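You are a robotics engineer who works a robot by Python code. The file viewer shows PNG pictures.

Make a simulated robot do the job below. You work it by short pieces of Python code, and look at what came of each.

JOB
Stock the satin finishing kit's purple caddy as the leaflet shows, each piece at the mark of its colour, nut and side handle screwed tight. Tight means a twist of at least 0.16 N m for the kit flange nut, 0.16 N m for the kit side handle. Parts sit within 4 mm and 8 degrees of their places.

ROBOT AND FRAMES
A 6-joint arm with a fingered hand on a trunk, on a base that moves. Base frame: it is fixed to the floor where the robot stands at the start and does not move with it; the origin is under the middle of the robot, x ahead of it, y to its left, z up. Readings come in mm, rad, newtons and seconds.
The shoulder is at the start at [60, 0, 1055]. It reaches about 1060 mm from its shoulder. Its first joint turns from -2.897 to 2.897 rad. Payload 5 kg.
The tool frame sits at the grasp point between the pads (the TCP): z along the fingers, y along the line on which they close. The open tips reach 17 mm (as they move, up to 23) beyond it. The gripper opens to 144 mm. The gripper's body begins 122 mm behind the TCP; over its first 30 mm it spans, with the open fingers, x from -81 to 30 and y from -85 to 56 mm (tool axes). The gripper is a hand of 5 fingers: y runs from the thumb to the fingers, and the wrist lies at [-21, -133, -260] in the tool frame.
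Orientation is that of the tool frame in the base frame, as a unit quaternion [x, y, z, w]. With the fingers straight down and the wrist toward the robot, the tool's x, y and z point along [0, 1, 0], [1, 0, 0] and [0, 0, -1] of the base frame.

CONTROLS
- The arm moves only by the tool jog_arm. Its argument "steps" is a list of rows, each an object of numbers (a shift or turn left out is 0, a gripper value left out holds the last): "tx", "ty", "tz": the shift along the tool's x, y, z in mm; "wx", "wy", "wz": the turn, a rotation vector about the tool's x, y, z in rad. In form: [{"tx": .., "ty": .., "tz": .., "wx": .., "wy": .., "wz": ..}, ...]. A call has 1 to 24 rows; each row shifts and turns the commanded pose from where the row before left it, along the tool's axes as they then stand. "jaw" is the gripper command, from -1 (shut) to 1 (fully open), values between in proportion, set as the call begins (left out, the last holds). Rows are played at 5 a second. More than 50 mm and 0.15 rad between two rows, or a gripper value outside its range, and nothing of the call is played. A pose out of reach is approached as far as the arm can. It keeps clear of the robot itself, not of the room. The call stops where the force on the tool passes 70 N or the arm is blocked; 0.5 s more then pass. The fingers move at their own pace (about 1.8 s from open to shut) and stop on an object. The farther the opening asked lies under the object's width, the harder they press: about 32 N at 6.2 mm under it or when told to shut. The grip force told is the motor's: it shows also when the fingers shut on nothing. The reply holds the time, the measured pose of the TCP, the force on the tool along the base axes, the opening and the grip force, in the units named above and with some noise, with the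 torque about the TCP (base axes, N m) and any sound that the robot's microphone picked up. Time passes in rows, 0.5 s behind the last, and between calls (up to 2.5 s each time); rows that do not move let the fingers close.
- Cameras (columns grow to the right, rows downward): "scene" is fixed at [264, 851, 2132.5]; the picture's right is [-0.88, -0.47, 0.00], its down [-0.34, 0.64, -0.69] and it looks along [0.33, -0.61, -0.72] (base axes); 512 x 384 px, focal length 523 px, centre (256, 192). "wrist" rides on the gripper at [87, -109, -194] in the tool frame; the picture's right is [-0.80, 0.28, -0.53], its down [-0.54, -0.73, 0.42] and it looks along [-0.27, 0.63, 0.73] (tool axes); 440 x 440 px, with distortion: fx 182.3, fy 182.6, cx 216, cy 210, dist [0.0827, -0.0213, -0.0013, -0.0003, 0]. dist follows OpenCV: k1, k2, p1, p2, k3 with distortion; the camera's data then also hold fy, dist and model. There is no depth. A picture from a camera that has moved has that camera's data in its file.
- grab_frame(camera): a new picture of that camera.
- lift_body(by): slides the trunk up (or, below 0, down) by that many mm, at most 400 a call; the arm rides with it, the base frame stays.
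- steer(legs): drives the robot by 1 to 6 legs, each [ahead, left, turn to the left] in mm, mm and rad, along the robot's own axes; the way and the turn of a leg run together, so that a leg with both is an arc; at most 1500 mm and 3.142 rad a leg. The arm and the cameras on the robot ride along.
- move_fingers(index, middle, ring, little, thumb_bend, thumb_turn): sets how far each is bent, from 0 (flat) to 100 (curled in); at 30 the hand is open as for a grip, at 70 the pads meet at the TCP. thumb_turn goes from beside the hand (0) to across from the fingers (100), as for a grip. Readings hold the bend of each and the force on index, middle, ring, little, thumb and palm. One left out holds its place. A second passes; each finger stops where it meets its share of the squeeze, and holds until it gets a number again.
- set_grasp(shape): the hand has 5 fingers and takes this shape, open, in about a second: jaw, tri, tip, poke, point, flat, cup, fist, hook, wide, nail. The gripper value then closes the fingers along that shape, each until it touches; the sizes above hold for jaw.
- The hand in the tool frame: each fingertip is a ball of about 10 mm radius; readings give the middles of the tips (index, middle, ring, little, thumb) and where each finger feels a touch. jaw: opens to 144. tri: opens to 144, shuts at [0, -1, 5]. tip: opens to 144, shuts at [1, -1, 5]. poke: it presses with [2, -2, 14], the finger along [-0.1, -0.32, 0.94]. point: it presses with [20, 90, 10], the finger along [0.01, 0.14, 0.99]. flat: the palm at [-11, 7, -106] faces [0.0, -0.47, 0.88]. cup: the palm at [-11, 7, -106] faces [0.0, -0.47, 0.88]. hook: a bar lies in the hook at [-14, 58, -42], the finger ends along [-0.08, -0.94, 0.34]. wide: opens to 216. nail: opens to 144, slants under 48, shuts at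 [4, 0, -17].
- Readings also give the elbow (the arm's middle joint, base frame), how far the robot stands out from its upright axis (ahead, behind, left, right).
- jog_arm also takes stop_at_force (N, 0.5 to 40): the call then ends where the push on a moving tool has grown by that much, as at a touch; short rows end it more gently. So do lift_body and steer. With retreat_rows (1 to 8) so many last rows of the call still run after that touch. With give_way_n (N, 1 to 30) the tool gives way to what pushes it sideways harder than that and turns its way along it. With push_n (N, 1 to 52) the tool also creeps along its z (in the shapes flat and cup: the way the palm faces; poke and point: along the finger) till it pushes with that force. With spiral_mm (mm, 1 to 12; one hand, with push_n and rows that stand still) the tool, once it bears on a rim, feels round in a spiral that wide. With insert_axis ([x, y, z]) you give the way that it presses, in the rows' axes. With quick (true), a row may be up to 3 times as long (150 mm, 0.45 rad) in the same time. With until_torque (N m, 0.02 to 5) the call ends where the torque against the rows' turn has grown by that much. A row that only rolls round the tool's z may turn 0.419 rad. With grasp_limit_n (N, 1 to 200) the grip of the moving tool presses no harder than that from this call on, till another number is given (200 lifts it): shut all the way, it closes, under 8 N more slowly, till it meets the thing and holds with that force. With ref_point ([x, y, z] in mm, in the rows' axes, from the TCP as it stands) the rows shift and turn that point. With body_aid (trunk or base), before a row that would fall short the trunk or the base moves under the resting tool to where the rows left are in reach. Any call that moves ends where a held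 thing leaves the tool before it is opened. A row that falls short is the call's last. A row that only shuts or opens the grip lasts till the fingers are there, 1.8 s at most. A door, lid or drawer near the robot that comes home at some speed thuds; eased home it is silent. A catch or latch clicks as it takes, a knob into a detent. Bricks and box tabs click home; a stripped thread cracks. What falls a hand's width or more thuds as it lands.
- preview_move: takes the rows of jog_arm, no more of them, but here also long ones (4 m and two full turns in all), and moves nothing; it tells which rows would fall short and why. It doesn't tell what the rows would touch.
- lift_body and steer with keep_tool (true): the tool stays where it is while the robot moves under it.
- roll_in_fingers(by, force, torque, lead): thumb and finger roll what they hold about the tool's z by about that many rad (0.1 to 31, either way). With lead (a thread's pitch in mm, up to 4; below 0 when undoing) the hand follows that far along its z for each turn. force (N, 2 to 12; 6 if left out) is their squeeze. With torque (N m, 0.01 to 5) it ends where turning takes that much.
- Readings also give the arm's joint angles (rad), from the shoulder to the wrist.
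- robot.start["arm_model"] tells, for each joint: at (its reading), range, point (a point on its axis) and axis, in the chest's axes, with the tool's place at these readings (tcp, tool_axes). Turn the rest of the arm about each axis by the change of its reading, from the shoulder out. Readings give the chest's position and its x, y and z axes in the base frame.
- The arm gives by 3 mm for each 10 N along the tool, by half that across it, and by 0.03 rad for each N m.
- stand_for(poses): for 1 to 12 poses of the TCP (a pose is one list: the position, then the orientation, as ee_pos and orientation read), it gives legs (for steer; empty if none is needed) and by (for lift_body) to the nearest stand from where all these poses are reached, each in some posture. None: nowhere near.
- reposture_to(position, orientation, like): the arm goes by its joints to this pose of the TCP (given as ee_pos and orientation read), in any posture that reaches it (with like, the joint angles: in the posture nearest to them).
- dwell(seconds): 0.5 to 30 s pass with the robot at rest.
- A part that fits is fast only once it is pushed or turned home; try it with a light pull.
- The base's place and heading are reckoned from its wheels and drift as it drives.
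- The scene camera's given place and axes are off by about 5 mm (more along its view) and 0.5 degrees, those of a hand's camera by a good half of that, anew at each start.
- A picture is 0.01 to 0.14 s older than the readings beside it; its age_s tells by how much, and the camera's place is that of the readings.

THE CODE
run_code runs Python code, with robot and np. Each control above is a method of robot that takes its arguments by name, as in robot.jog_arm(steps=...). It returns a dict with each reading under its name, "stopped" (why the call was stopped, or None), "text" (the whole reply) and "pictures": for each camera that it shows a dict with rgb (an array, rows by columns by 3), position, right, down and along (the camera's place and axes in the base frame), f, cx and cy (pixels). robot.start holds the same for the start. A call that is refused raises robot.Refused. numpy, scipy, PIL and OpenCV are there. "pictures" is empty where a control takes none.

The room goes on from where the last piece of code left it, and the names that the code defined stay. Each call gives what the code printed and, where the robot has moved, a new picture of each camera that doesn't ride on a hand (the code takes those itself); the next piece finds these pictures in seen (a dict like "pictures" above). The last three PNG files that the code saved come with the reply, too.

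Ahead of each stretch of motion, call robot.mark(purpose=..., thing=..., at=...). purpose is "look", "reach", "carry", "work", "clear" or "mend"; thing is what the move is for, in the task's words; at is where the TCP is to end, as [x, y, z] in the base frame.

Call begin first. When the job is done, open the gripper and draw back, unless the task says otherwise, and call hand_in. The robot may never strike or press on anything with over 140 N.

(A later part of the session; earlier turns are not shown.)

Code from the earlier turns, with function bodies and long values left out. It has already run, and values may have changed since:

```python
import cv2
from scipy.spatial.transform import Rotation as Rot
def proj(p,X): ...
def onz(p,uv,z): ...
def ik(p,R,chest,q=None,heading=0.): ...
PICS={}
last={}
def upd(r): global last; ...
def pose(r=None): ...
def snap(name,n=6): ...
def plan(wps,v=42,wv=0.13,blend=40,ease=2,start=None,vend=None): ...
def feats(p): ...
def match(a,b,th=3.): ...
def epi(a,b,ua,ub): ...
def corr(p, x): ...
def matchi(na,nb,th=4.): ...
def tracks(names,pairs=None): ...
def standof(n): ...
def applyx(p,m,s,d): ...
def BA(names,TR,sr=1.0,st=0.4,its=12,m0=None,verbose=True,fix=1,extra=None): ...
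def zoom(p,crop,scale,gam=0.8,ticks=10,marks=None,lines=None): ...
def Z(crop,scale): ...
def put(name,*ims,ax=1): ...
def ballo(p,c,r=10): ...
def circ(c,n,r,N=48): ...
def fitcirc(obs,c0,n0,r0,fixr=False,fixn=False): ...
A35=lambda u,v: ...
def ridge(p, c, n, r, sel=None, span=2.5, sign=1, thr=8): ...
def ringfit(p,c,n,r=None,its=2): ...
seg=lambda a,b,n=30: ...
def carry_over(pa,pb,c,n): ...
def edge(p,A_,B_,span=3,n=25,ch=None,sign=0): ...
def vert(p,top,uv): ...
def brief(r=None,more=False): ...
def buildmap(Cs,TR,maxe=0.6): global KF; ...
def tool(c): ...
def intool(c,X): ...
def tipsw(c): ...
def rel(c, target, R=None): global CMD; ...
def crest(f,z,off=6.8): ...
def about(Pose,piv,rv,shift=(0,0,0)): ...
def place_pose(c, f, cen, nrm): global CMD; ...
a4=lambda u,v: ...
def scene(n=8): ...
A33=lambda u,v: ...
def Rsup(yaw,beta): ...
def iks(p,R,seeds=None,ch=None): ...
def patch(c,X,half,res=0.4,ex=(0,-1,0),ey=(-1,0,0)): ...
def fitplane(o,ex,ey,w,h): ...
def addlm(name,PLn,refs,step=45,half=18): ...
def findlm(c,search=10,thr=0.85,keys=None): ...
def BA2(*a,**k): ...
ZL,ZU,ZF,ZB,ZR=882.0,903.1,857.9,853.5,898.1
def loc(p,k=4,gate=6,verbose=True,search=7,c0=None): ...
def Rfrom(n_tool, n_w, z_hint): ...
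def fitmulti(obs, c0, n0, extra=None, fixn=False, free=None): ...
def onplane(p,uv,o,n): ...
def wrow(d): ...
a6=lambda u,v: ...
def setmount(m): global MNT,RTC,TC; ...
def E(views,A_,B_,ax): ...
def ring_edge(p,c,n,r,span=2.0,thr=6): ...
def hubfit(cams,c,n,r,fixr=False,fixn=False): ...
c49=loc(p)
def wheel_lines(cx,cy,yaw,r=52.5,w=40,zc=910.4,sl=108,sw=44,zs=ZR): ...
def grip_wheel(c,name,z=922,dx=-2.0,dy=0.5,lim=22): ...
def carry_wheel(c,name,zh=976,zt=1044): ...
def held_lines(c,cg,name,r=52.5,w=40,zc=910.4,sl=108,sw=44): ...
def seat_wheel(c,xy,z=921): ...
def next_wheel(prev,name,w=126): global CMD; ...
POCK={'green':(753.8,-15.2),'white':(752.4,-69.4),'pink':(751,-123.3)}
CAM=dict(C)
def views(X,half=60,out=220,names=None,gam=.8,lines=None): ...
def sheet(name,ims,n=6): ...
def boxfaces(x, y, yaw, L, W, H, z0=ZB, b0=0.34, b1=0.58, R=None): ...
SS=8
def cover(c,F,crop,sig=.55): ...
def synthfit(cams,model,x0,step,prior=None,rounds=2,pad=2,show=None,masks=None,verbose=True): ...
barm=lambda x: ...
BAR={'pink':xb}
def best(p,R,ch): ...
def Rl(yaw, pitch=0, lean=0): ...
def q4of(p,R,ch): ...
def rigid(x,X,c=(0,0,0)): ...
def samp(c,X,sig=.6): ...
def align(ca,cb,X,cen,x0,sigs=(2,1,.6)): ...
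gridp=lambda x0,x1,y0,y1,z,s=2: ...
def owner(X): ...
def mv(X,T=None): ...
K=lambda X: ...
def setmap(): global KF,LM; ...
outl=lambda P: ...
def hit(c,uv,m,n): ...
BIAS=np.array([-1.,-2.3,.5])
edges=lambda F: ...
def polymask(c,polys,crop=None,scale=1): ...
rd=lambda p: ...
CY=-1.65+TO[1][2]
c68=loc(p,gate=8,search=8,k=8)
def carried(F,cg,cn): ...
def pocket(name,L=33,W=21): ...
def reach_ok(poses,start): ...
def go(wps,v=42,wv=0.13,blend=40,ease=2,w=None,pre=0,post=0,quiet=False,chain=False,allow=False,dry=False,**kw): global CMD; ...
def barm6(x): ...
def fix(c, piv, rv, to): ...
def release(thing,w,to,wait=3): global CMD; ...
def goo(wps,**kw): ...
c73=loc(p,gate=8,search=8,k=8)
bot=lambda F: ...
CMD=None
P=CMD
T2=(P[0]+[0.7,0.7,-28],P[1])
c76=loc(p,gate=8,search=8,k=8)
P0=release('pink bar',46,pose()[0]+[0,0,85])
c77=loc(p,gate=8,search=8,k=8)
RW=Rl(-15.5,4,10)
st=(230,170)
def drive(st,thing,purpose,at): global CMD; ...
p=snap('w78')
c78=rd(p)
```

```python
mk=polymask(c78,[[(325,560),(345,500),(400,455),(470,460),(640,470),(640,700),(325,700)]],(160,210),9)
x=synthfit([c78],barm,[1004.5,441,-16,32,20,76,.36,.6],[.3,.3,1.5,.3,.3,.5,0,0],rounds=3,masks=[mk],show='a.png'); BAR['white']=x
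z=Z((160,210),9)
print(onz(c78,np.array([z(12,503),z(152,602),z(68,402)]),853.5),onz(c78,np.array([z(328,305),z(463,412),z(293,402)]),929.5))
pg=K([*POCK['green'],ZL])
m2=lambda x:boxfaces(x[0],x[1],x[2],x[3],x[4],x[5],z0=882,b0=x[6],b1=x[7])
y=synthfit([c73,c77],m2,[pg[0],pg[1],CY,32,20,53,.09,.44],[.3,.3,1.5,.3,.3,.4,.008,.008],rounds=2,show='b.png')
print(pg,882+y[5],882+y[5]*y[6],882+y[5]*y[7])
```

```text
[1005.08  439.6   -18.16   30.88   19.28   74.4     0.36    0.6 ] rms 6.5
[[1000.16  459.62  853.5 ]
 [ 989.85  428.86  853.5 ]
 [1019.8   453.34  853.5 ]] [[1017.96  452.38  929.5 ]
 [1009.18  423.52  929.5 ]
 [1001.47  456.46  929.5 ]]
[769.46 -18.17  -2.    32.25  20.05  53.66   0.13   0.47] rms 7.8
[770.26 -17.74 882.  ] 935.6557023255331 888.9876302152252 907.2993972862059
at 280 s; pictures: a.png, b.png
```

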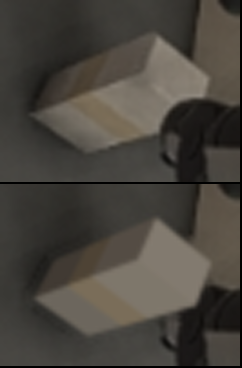

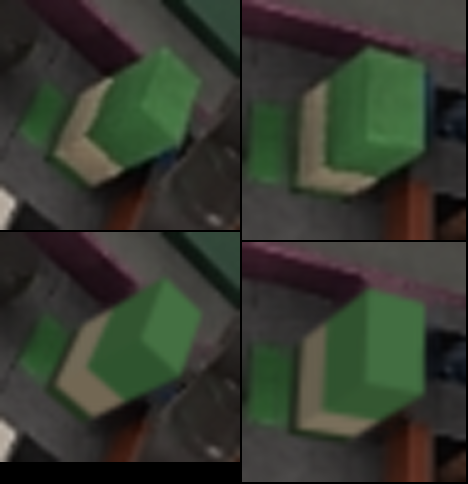

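```python
pp=K([*POCK['pink'],ZL])
y2=synthfit([c77],m2,[pp[0]-.5,pp[1]-.4,CY,32.2,20,53,.12,.47],[0,0,1.5,0,0,.4,.008,.008],rounds=2); 
y1=synthfit([c77],m2,[pg[0]-.5,pg[1]-.4,CY,32.2,20,53,.12,.47],[0,0,1.5,0,0,.4,.008,.008],rounds=2); 
RW=Rl(-18.2,4,10)
T=rel(c78,(1004.8,440.5,923),RW)
go([T],v=12,ease=1,chain=True,stop_at_force=4)
if last['stopped']: raise RuntimeError('stop')
r=upd(robot.jog_arm(steps=[{'tx':0.}],jaw=-1,grasp_limit_n=12)); brief()
c79=rd(snap('w79')); print(tool(c79)[0])
assert 14<last['grip_width']<22
pk=K([*POCK['white'],ZL]); RWq=Rl(CY,4,10)
robot.mark(purpose='carry',thing='white bar',at=[round(pk[0]),round(pk[1]),929])
P=CMD[0]
go([(P+[-10,0,85],RW),((820,300,1025),Rl(-10,4,10)),(np.r_[pk[:2],1025]+BIAS,RWq),(np.r_[pk[:2],1018]+BIAS,RWq)],chain=True,blend=40)
p=snap('w80'); c80=loc(p,gate=10,search=10,k=8); print(pose()[0]-tool(c80)[0]); brief(more=True)
put('a.png',zoom(c80,(0,0,440,440),2))
put('b.png',zoom(c80,(130,210,250,310),8,lines=[pocket('white')]))
```

```text
[ 765.65 -126.2    -1.99   32.2    20.     53.58    0.12    0.45] rms 13.0
[769.76 -18.14  -1.82  32.2   20.    53.39   0.14   0.48] rms 8.4
t 281.7 p [1005.1  439.2  922.8] yaw -18.5 z [  0.6 -10.7] F [-1.0, -0.2, -1.3] M [0.04, -0.01, 0.01] w 33.0 gf 0.1 ff [0.0, 0.1, 0.0, 0.0, 0.0, 0.0] STOP: 
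t 283.2 p [1005.6  438.7  922.9] yaw -18.6 z [  0.8 -10.8] F [-0.5, -0.4, 0.4] M [-0.06, 0.0, 0.0] w 14.7 gf 11.6 ff [11.5, 0.0, 0.0, 0.1, 11.5, 0.1] STOP: 
    {'mean force': [-0.02, -0.15, 0.49], 'touch': [[0.8, 8.3, 5.2], None, None, None, [0.1, -11.6, 3.5]]}
[1005.11  440.25  922.5 ]
t 287.5 p [ 766.   -75.4 1018.8] yaw -2.4 z [ 3.8 -9.9] F [0.4, -0.7, -0.5] M [0.01, 0.01, 0.01] w 13.3 gf 11.9 ff [12.3, 0.1, 0.0, 0.1, 12.3, 0.0] STOP: 
    {'touch': [[0.4, 8.6, 6.3], None, None, None, [1.0, -11.3, 5.3]]}
loc sift 403 lm 38 caddy 9 med 0.13 shift [2.47 3.8  0.72] rot [ 1.39 -0.54 -0.57] TOOL [ 768.54  -70.21 1018.94]
[-2.54 -5.19 -0.14]
t 287.5 p [ 766.   -75.4 1018.8] yaw -2.4 z [ 3.8 -9.9] F [0.4, -0.7, -0.5] M [0.01, 0.01, 0.01] w 13.3 gf 11.9 ff [12.3, 0.1, 0.0, 0.1, 12.3, 0.0] STOP: 
    {'touch': [[0.4, 8.6, 6.3], None, None, None, [1.0, -11.3, 5.3]]}
   tips [[1.7, 15.5, 6.0], [-11.4, -3.3, -83.7], [-34.8, -5.7, -93.1], [-51.8, -8.0, -99.6], [0.9, -18.9, 4.4]] bend [66.0, 100.0, 100.0, 100.0, 66.0, 100.0] q [0.583, -0.169, 0.0, 1.937, 0.143, 0.808, -1.0] base [231.2, 169.4, -0.001] chest [230.7, 169.5, 954.6]
at 287 s; pictures: scene, a.png, b.png
```

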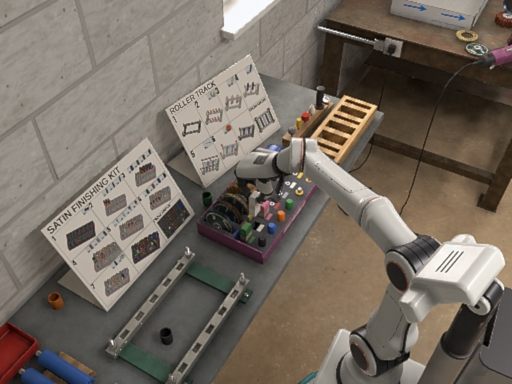

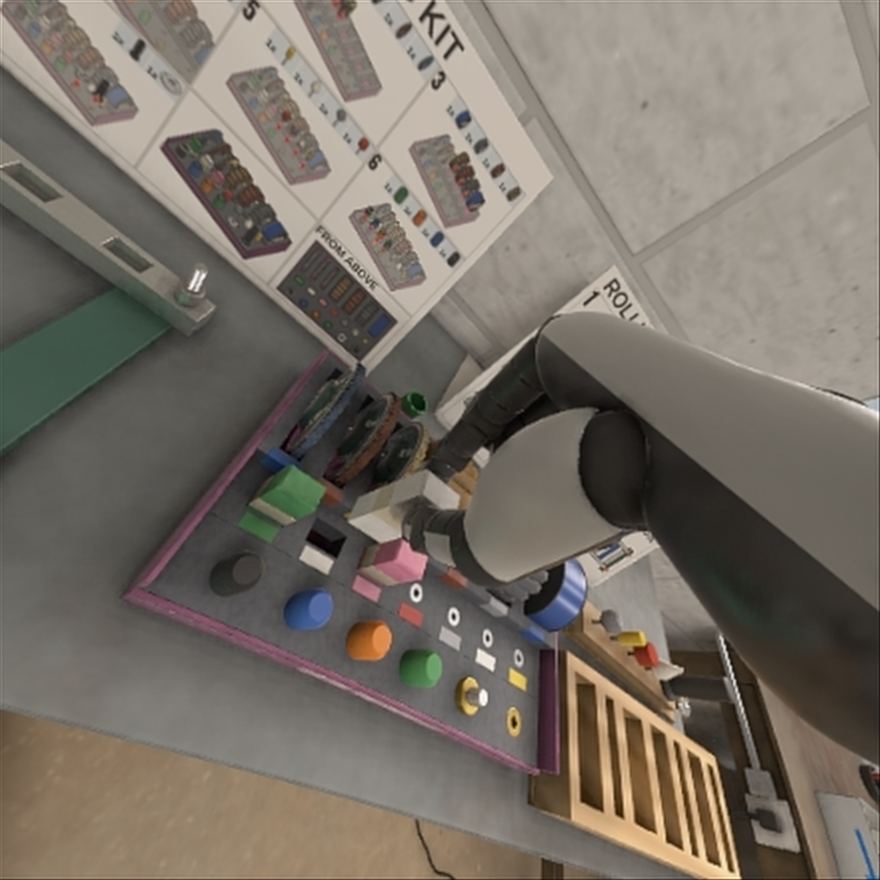

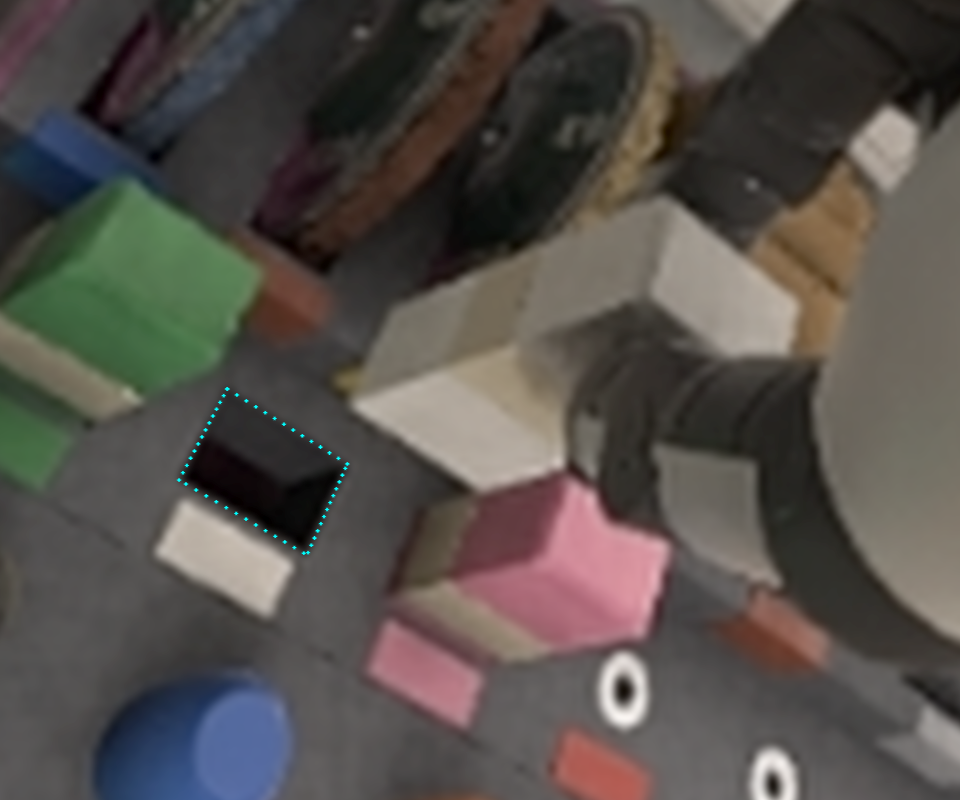

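```python
zb=tool(c80)[0][2]-70
z=Z((130,210),8)
Bc=onz(c80,np.array([z(352,404),z(392,303),z(482,494)]),zb); print(Bc,'W',np.linalg.norm(Bc[1]-Bc[0]),'L',np.linalg.norm(Bc[2]-Bc[0]),'centre',(Bc[1]+Bc[2])/2,'yaw',np.degrees(np.arctan2(*(Bc[0]-Bc[2])[[1,0]]))-90)
Tc=onz(c80,np.array([z(650,297),z(665,196),z(800,300)]),zb+74.5); print(Tc,np.linalg.norm(Tc[1]-Tc[0]),np.linalg.norm(Tc[2]-Tc[1]),(Tc[0]+Tc[2])/2,np.degrees(np.arctan2(*(Tc[1]-Tc[2])[[1,0]]))-90)
mk=polymask(c80,[[(555,470),(560,380),(610,330),(680,335),(820,350),(820,620),(555,620)]],(130,210),8)
x=synthfit([c80],barm6,[*((Bc[1]+Bc[2])/2)[:2],CY,31.5,19.5,74.5,.36,.6,0,0,zb],[.25,.25,1,.25,.25,0,0,0,.3,.3,0],rounds=3,masks=[mk],show='a.png')
put('b.png',zoom(c80,(168,228,235,278),15,lines=bot(barm6(x))))
print(pk,tool(c80)[0])
```

```text
[[758.94 -53.56 948.94]
 [779.54 -53.34 948.94]
 [756.82 -84.85 948.94]] W 20.60301663308326 L 31.360713996193883 centre [768.18 -69.09 948.94] yaw -3.8801405021046946
[[ 761.3   -57.53 1023.44]
 [ 778.39  -55.32 1023.44]
 [ 777.94  -86.88 1023.44]] 17.228921946214516 31.56524308353659 [ 769.62  -72.2  1023.44] -0.816836862291666
[767.66 -68.77  -0.99  32.66  19.36  74.5    0.36   0.6    2.38   0.96 948.94] rms 11.3
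[768.2  -71.92 882.  ] [ 768.54  -70.21 1018.94]
at 287 s; pictures: a.png, b.png
```

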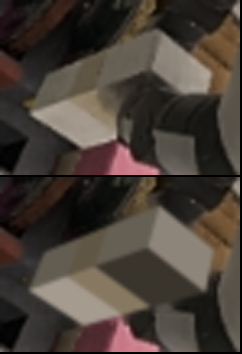

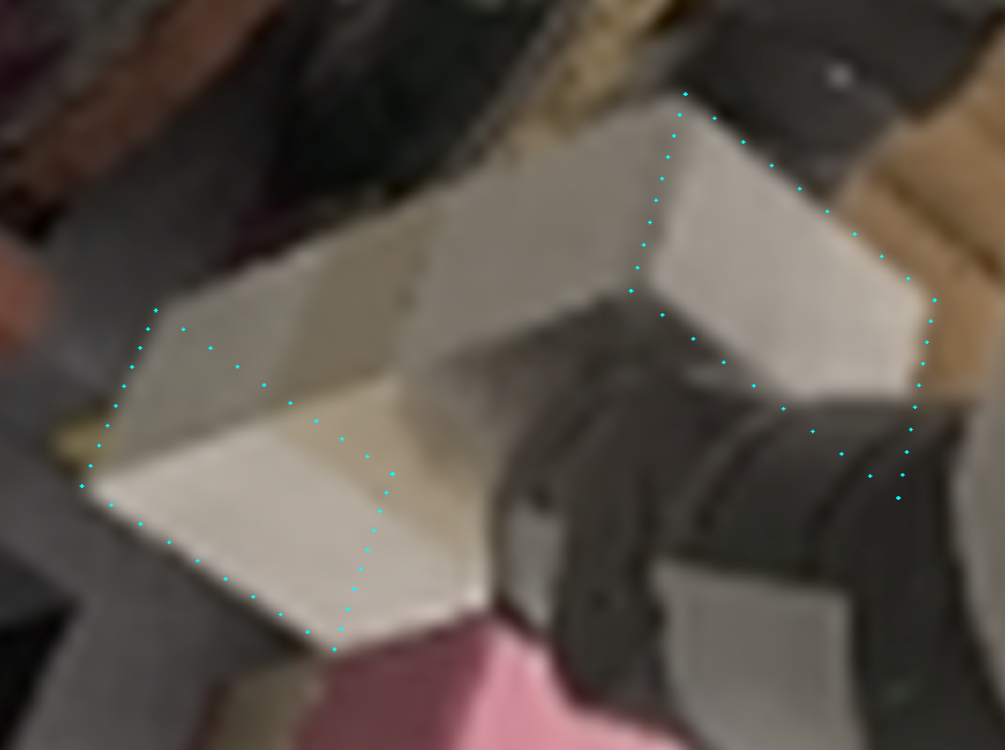

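```python
b=np.array([767.9,-69.1,zb]); rv=(-2.2,-1.0,-.5)
T1=fix(c80,b,rv,np.r_[pk[:2],886])
go([T1],v=16,wv=.03,ease=2,post=1,chain=True)
p=snap('w81'); c81=loc(p,gate=10,search=10,k=8)
bn=tool(c81)[0]+tool(c81)[1]@intool(c80,b); print(bn,pk)
put('b.png',zoom(c81,(160,228,227,278),15,lines=[pocket('white')]))
```

```text
t 289.7 p [767.2 -74.5 956.1] yaw -2.8 z [  4.3 -12. ] F [-0.2, -0.5, -0.2] M [-0.02, 0.03, 0.04] w 13.3 gf 12.3 ff [12.1, 0.0, 0.0, 0.0, 12.7, 0.1] STOP: 
    {'touch': [[1.0, 9.1, 4.6], None, None, None, [0.9, -11.3, 3.8]]}
loc sift 453 lm 33 caddy 7 med 0.18 shift [ 3.6   2.52 -0.64] rot [ 0.4  -1.15 -0.71] TOOL [769.05 -69.41 955.75]
[769.32 -70.79 885.75] [768.2  -71.92 882.  ]
at 290 s; pictures: scene, b.png
```

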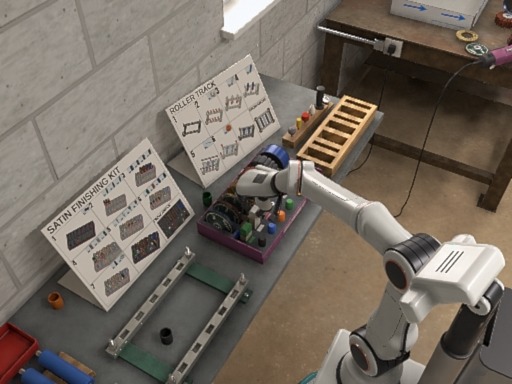

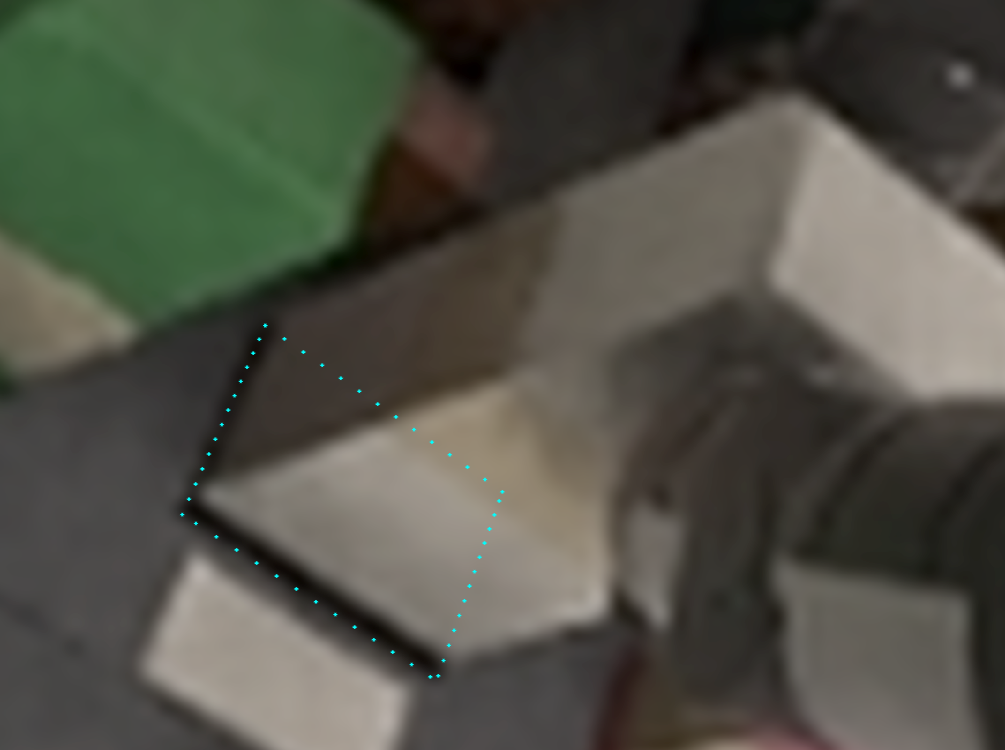

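```python
P=CMD
go([(P[0]+[-1.2,-1.2,-1],P[1]),(P[0]+[-1.2,-1.2,-28],P[1])],v=5,blend=1,ease=1,chain=True,stop_at_force=4)
p=snap('w82'); c82=loc(p,gate=10,search=10,k=8)
put('b.png',zoom(c82,(140,190,270,290),7.5,lines=[pocket('white')]))
```

```text
t 291.9 p [765.7 -75.4 931.2] yaw -2.8 z [  4.3 -12. ] F [0.5, -0.5, 0.3] M [0.02, 0.03, 0.01] w 13.2 gf 12.0 ff [11.9, 0.0, 0.0, 0.1, 12.0, 0.0] STOP: stopped in row 7: the force on the tool changed by as much as was asked; the commanded pos
    {'touch': [[1.1, 9.4, 6.0], None, None, None, [1.1, -11.6, 5.1]]}
loc sift 439 lm 31 caddy 6 med 0.19 shift [1.95 2.32 0.9 ] rot [ 0.02 -0.43 -0.59] TOOL [768.38 -69.87 930.96]
at 292 s; pictures: scene, b.png
```

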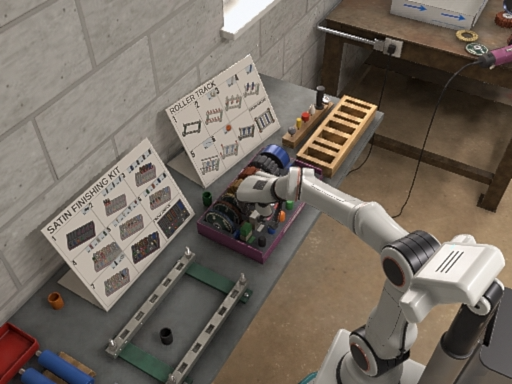

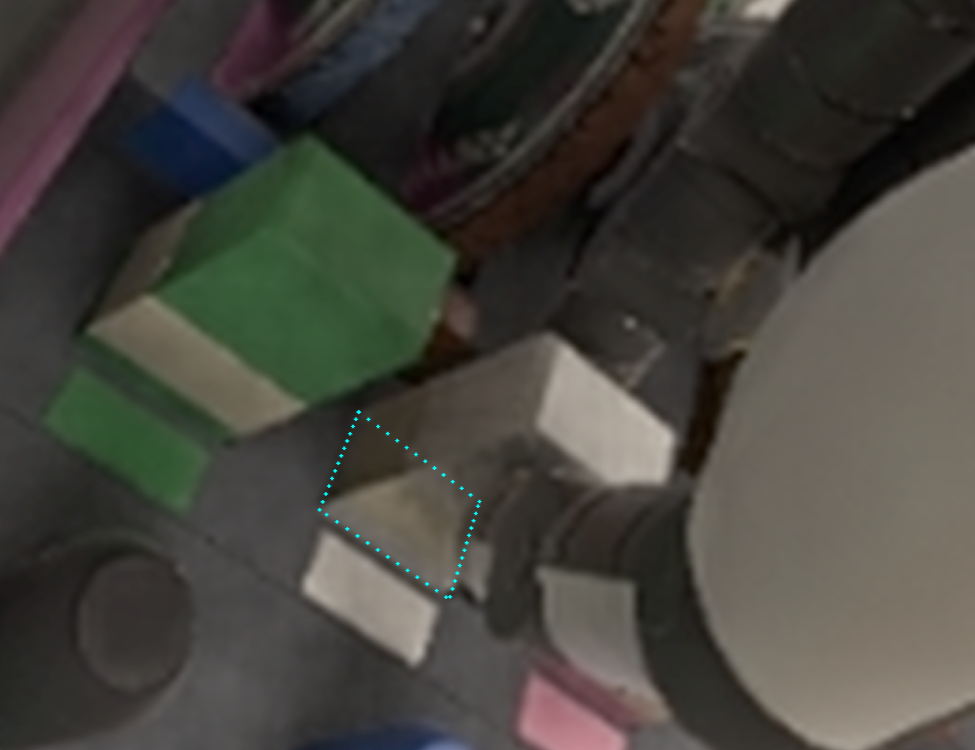

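```python
P0=release('white bar',26,pose()[0]+[0,0,85])
goo([(P0[0]+[0,0,25],P0[1]),(P0[0]+[-12,0,85],P0[1])],blend=15,v=30)
for k in PICS:
    if k not in CAM and ('c'+k[1:]) in globals() and isinstance(globals()['c'+k[1:]],dict) and 'rgb' in globals()['c'+k[1:]]: CAM[k]=globals()['c'+k[1:]]
for k in ('w62','w66'): CAM.pop(k,None)
CAM['S']=scene()
nm=['w4','w6','w13','w20','w49','w50','w57','w61','w63','w64','w65','w68']
PT0={'grey':(853.7,-511.7,905),'yellow':(849,-563,905),'red':(845,-613,905),'white':(842,-664,905)}
ims=[]
for k,X in PT0.items():
    v=views(X,half=38,out=130,names=nm); ims+=(v+[np.zeros((130,130,3),np.uint8)]*12)[:12]
sheet('a.png',ims,12)
put('b.png',zoom(c68,(160,280,240,440),6),zoom(c49,(95,100,245,240),6))
```

```text
t 295.1 p [ 753.3  -75.  1014.7] yaw -2.7 z [  4.3 -12.1] F [0.7, 0.5, 0.0] M [-0.01, -0.02, 0.0] w 26.3 gf 0.1 ff [0.0, 0.0, 0.0, 0.1, 0.0, 0.0] STOP:
at 295 s; pictures: scene, a.png, b.png
```

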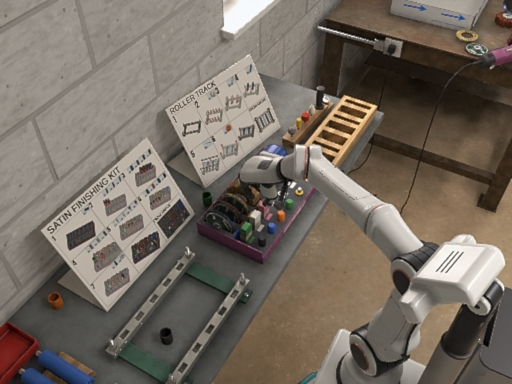

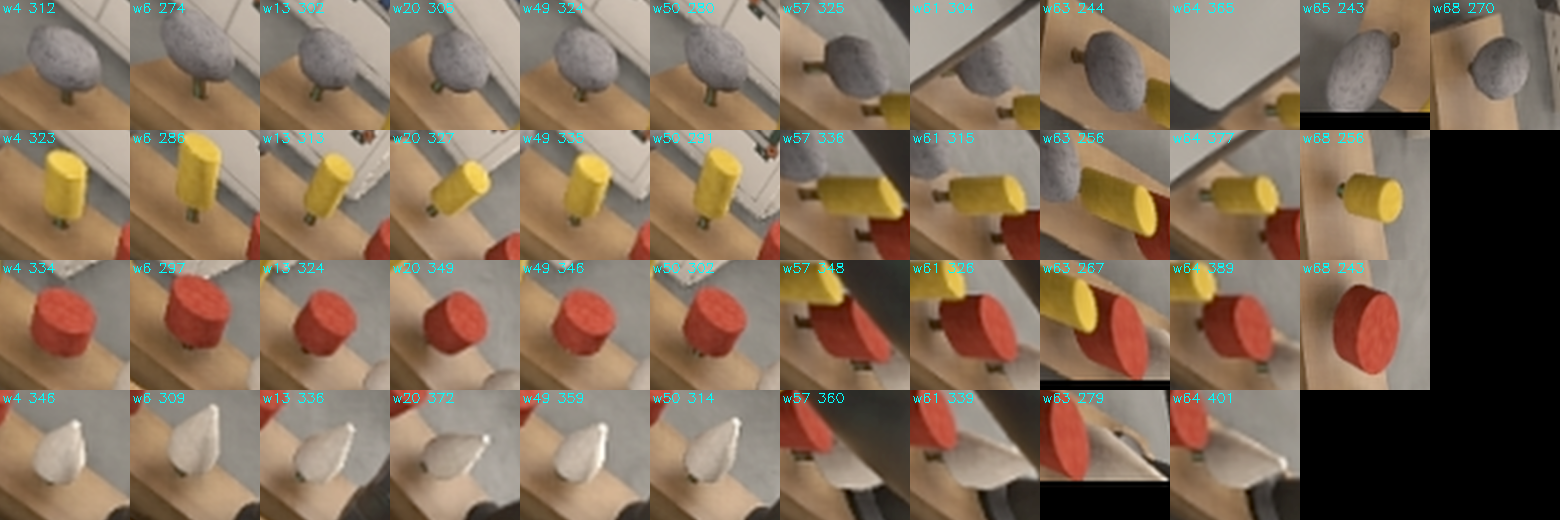

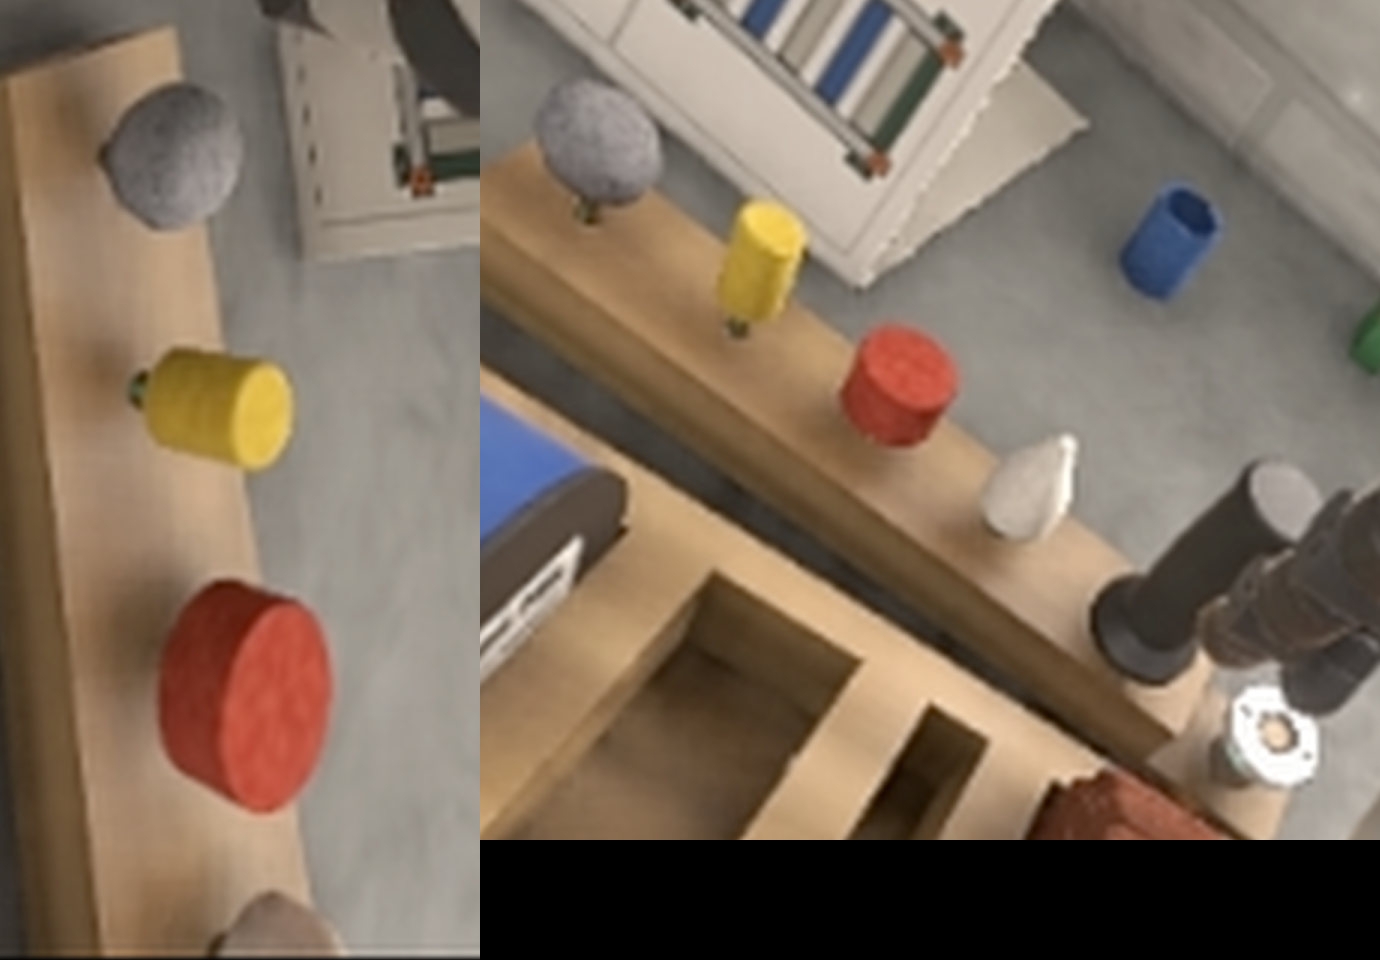

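```python
def cover(c,F,crop,sig=.55):
    x0,y0,x1,y1=crop; out=[]; lab=np.zeros(((y1-y0)*SS,(x1-x0)*SS),np.uint8)
    ids={}
    for i,f in enumerate(F):
        P,n=f[0],f[1]; g=f[2] if len(f)>2 else i
        ids.setdefault(g,len(ids)+1)
        if n is not None and (c['position']-P.mean(0))@n<=0: continue
        U=np.round(((proj(c,P)-[x0,y0]+.5)*SS-.5)*16).astype(np.int32)
        if n is None: U=cv2.convexHull(U)[:,0]
        cv2.fillPoly(lab,[U],ids[g],cv2.LINE_8,4)
    for g in range(1,len(ids)+1):
        m=cv2.resize((lab==g).astype(np.float32),(x1-x0,y1-y0),interpolation=cv2.INTER_AREA)
        out.append(cv2.GaussianBlur(m,(0,0),sig))
    return np.stack(out,-1)
def lathe(o,u,prof,N=28):
    o=np.array(o,float);u=np.array(u,float); return np.vstack([circ(o+u*h,u,max(r,.01),N) for r,h in prof])
UZ=np.array([0,0,1.])
def tiltu(a,b): return Rot.from_rotvec(np.radians([a,b,0])).as_matrix()@UZ
def headF(kind,o,u,P):
    # o: point of the axis at the head's underside; P: r, h
    r,h=P[:2]
    if kind=='grey':
        t=np.linspace(-np.pi/2,np.pi/2,13); return [(lathe(o,u,zip(r*np.cos(t),h/2+h/2*np.sin(t))),None,'h')]
    if kind=='white':
        t=np.linspace(-np.pi/2,0,6); return [(lathe(o,u,list(zip(r*np.cos(t),P[2]+P[2]*np.sin(t)))+[(r*P[3],(P[2]+h)/2),(2,h)]),None,'h')]
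    return [(lathe(o,u,[(r,0),(r,h)]),None,'h'),(lathe(o,u,[(r,h)]),u,'t')]
def ptm(kind):
    def m(x):
        o=np.array([x[0],x[1],x[2]]); return [(lathe(o,UZ,[(x[4],x[3]-x[2]),(x[4],1)]),None,'s')]+headF(kind,o,UZ,x[5:])
    return m
PT={}
for k,x0,nm in (('grey',[853.7,-511.7,896,883,3,14,28],['w4','w13','w20','w49','w50','w68']),('yellow',[849,-563,896,883,3,9.5,32],['w4','w13','w20','w49','w50','w68','w61']),('red',[845,-613,896,883,3,15,20],['w4','w13','w20','w49','w50','w68']),('white',[842,-664,896,883,3,12,37,10,.7],['w4','w13','w20','w49','w50'])):
    st=[.3,.3,.4,.4 if k in('grey','yellow') else 0,.2 if k in('grey','yellow') else 0,.3,.4]+([.6,.04] if k=='white' else [])
    PT[k]=synthfit([CAM[n] for n in nm],ptm(k),x0,st,rounds=2,show={'grey':'a.png','yellow':'b.png','white':'c.png'}.get(k))
```

```text
[ 854.81 -511.51  901.97  879.98    4.05   14.38   19.06] rms 19.7
[ 849.09 -562.4   895.59  880.42    2.66    8.7    31.44] rms 12.7
[ 843.91 -611.9   896.3   883.      3.     14.65   21.55] rms 7.5
[ 841.85 -662.62  894.57  883.      3.     10.8    38.48    9.77    0.72] rms 19.5
at 295 s; pictures: a.png, b.png, c.png
```

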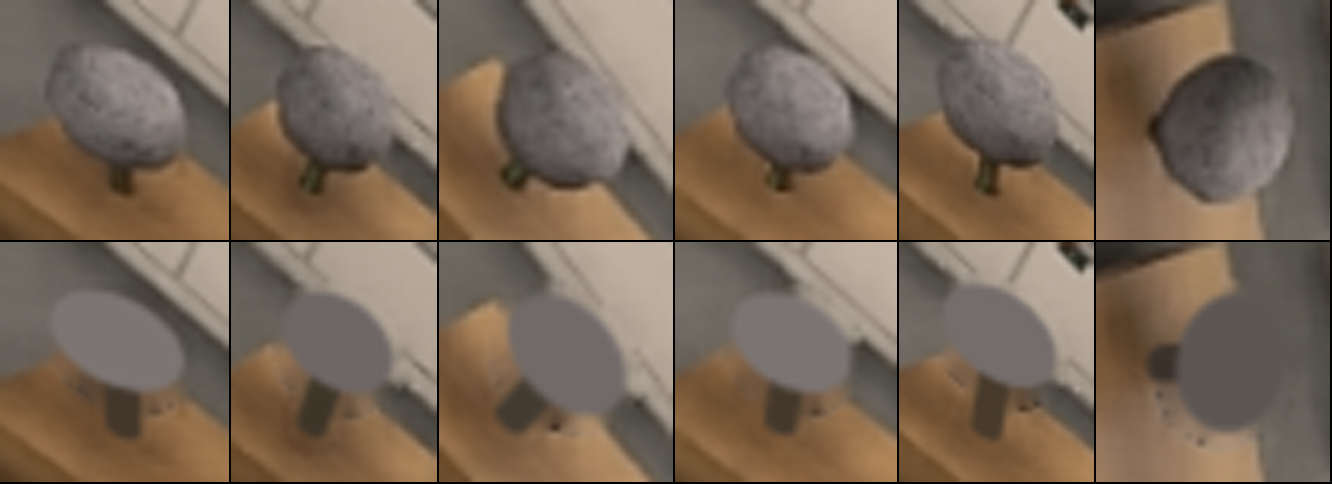

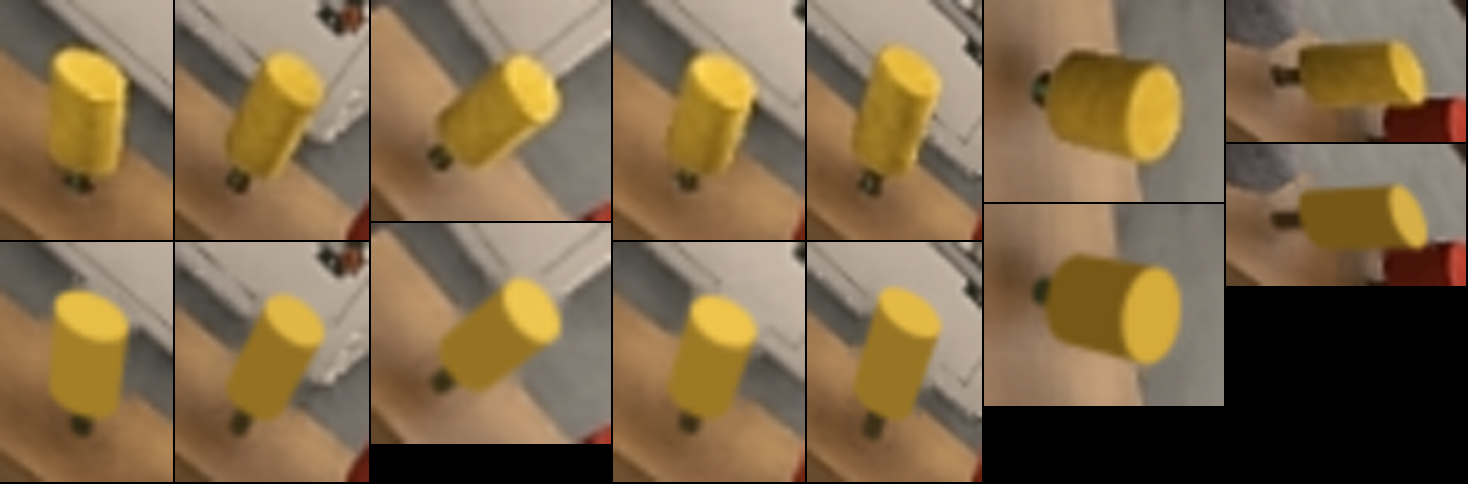

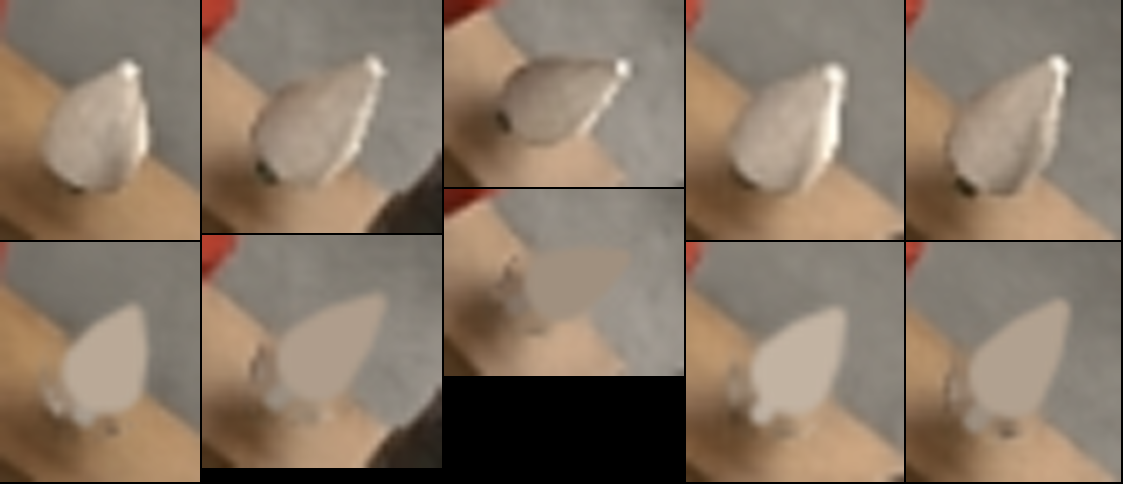

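```python
HOLE={k:K(v) for k,v in {'red':(749.9,-177.4,881.8),'grey':(748.4,-231.5,881.8),'white':(746.7,-284.8,881.8),'yellow':(745.4,-338.6,881.8)}.items()}
RPK=Rl(30,0,30); RPL=Rl(113,0,30)
st=(255,-430); ch=(st[0],st[1],956)
for k in HOLE: print(k,np.round(best(HOLE[k]+[0,0,35],RPL,ch),2),np.round(best(np.r_[PT[k][:2],915],RPK,ch),2))
assert pose()[0][2]>1005
drive(st,'red mounted point','reach',[844,-612,945])
go([(np.array([835,-620,985])+BIAS,RPK),(np.array([843.9,-611.9,946])+BIAS,RPK)],w=43,blend=25,v=30)
p=snap('w83'); c83=loc(p,gate=10,search=10,k=8); print(pose()[0]-tool(c83)[0])
put('a.png',zoom(c83,(0,0,440,440),2))
rings=lambda F:[np.vstack([f[0] for f in F])]
put('b.png',zoom(c83,(160,210,260,310),9,lines=rings(ptm('red')(PT['red']))))
```

```text
red [-0.21 -0.03  0.    2.1  -1.89 -1.13  0.98] [ 0.4  -0.08  0.    2.15  0.59  0.44 -1.79]
grey [-0.07 -0.06  0.    2.12 -1.87 -1.25  0.94] [ 0.14 -0.13  0.    2.2   0.13  0.32 -1.1 ]
white [ 0.06 -0.07  0.    2.13 -1.85 -1.36  0.9 ] [ 0.52 -0.03  0.    2.09  0.68  0.53 -1.99]
Traceback (most recent call last):
  File "code148", line 4, in <module>
    for k in HOLE: print(k,np.round(best(HOLE[k]+[0,0,35],RPL,ch),2),np.round(best(np.r_[PT[k][:2],915],RPK,ch),2))
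                           ~~~~~~~~^^^^^^^^^^^^^^^^^^^^^^^^^^^^^^^^^
TypeError: unsupported operand type(s) for *: 'NoneType' and 'float'
at 295 s; pictures: none, as the robot has not moved
```

```python
def follow(wps,ch,q):
    rows,poses=plan(wps[1:],start=wps[0]); out=[]
    for p_,R in [wps[0]]+poses:
        q,e=ik(p_,R,np.array(ch,float),q); out.append(np.r_[q[[0,1,3,4,5,6]],e])
    return np.array(out)
for k in HOLE:
    o=follow([(np.r_[PT[k][:2],915],RPK),(np.r_[PT[k][:2],990],RPK),(HOLE[k]+[0,0,100],RPL),(HOLE[k]+[0,0,30],RPL)],ch,np.array([.4,-.08,0,2.15,.59,.44,-1.79]))
    print(k,o.min(0).round(2),o.max(0).round(2))
assert pose()[0][2]>1005
drive(st,'red mounted point','reach',[844,-612,945])
go([(np.array([835,-620,985])+BIAS,RPK),(np.array([843.9,-611.9,946])+BIAS,RPK)],w=43,blend=25,v=30)
p=snap('w83'); c83=loc(p,gate=10,search=10,k=8); print(pose()[0]-tool(c83)[0])
put('a.png',zoom(c83,(0,0,440,440),2))
rings=lambda F:[np.vstack([f[0] for f in F])]
put('b.png',zoom(c83,(160,210,260,310),9,lines=rings(ptm('red')(PT['red']))))
```

```text
red [-0.21 -0.27  2.02  0.36  0.44 -2.78  0.  ] [ 0.4  -0.03  2.15  0.65  1.24 -1.63  0.03]
grey [-0.07 -0.27  2.04  0.03  0.32 -2.9   0.  ] [ 0.14 -0.06  2.2   0.59  1.35 -1.07  0.03]
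white [ 0.06 -0.22  2.    0.43  0.53 -3.    0.  ] [ 0.52 -0.03  2.14  0.68  1.48 -1.84  6.74]
yellow [ 0.2  -0.24  2.02  0.23  0.37 -3.    0.  ] [ 0.32 -0.05  2.18  0.55  1.59 -1.4  43.44]
t 298.6 p [ 776.3 -674.5 1015. ] yaw -3.1 z [  4.4 -12. ] F [-0.1, 0.3, 0.8] M [-0.01, -0.01, 0.01] w 26.3 gf 0.1 ff [0.0, 0.1, 0.0, 0.0, 0.0, 0.1] STOP: 
   tips [[1.0, 23.4, 6.7], [-12.1, -4.4, -66.0], [-34.8, -9.8, -77.9], [-51.7, -12.1, -88.1], [-0.1, -23.6, 4.5]] bend [62.0, 93.0, 95.0, 96.0, 63.0, 100.0] q [0.583, -0.222, 0.0, 2.004, 0.141, 0.754, -0.988] base [255.9, -426.3, -0.007] chest [255.5, -427.1, 955.4]
t 300.8 p [ 841.6 -613.6  946.7] yaw 29.9 z [ 14.  -24.8] F [-0.1, -0.5, -0.2] M [-0.01, -0.03, 0.01] w 42.1 gf 0.2 ff [0.0, 0.0, 0.1, 0.1, 0.0, 0.0] STOP: 
loc sift 133 lm 10 caddy 0 med 0.24 shift [ 1.05  2.37 -0.06] rot [ 2.14 -0.19 -0.73] TOOL [ 843.79 -608.56  945.61]
[-2.19 -5.04  1.09]
at 301 s; pictures: scene, a.png, b.png
```

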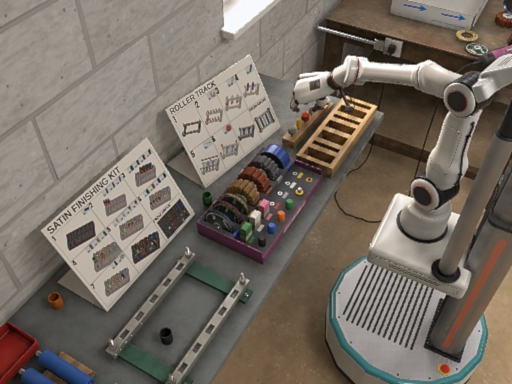

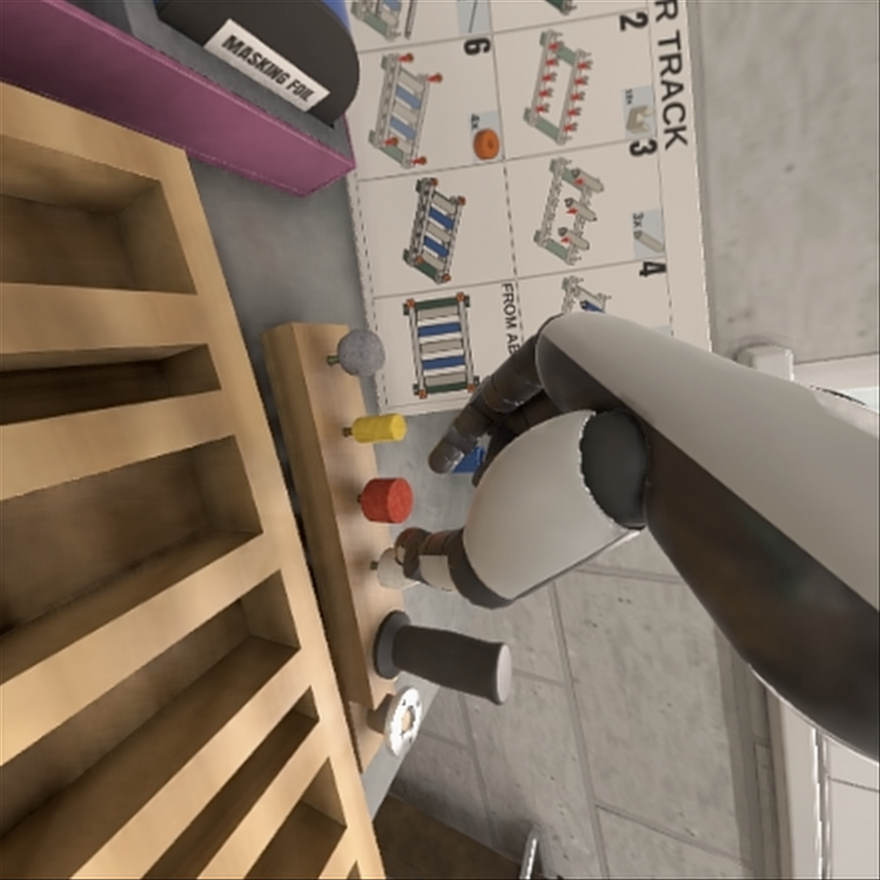

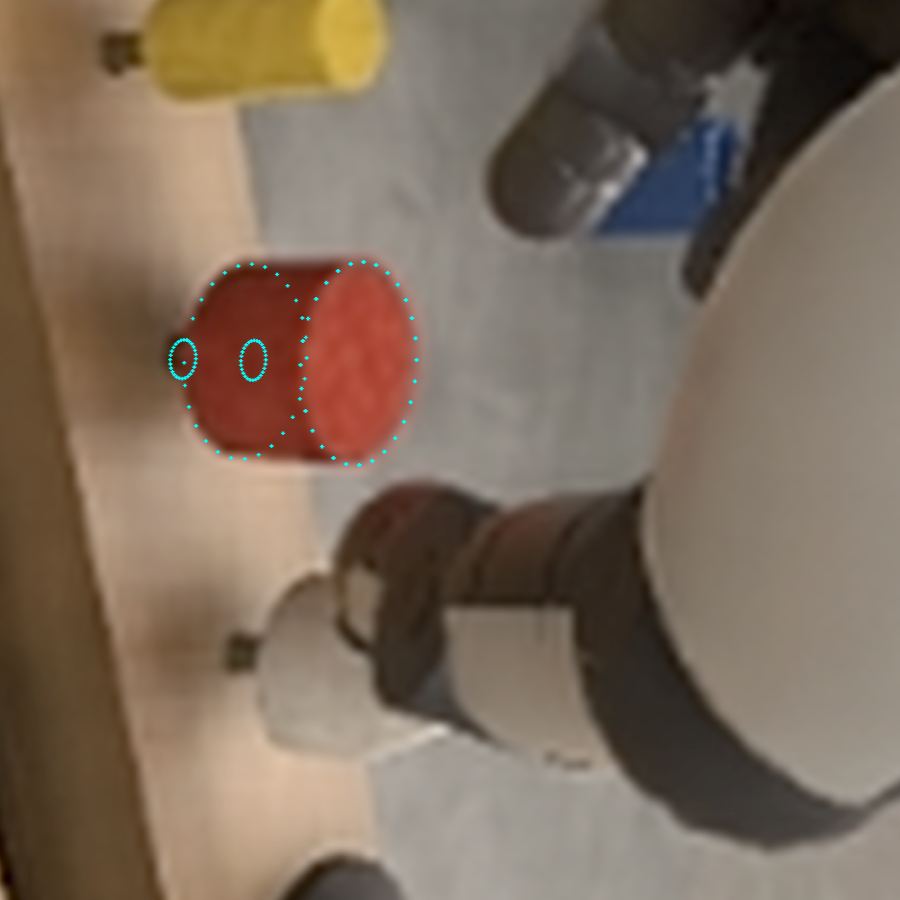

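```python
BIAS=np.array([-2.2,-4.5,.7])
PC=np.array([0.5,-1.8,5.])
def pinch_at(c,X,R,thing,lim=15,v=10):
    robot.mark(purpose='reach',thing=thing,at=[round(float(a)) for a in X])
    T=rel(c,np.array(X)-R@PC,R)
    go([T],v=v,ease=1,chain=True,stop_at_force=4,quiet=True)
    if last['stopped']: brief(); raise RuntimeError('stop')
    upd(robot.jog_arm(steps=[{'tx':0.}],jaw=-1,grasp_limit_n=lim)); brief()
pinch_at(c83,(843.9,-611.7,911),RPK,'red mounted point')
p=snap('w84'); c84=loc(p,gate=10,search=10,k=8)
put('a.png',zoom(c84,(160,210,260,310),9,lines=rings(ptm('red')(PT['red']))))
assert 22<last['grip_width']<32
RPL=Rl(112,0,30); h=HOLE['red']
robot.mark(purpose='carry',thing='red mounted point',at=[round(h[0]),round(h[1]),917])
P=CMD[0]
go([P+[0,0,32]],v=9,ease=1,chain=True,stop_at_force=10,quiet=True)
if last['stopped']: brief(); raise RuntimeError('stop')
c85=loc(snap('w85'),gate=10,search=10,k=8)
put('b.png',zoom(c85,(160,210,260,310),9))
```

```text
t 304.1 p [ 844.6 -614.3  917.1] yaw 29.8 z [ 14.1 -24.8] F [0.2, -0.2, -0.6] M [0.01, -0.01, -0.01] w 26.0 gf 15.1 ff [14.0, 0.1, 0.1, 0.1, 14.4, 0.0] STOP: 
    {'mean force': [-0.05, -0.18, -0.13], 'touch': [[0.2, 14.3, 5.1], None, None, None, [1.1, -13.7, 4.0]]}
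loc sift 139 lm 9 caddy 0 med 0.25 shift [ 0.89  2.34 -0.56] rot [ 3.7   0.12 -1.  ] TOOL [ 845.   -609.22  915.45]
loc sift 123 lm 10 caddy 0 med 0.25 shift [ 1.49  3.41 -2.23] rot [ 3.43 -0.81  0.95] TOOL [ 844.86 -609.45  948.17]
at 306 s; pictures: scene, a.png, b.png
```

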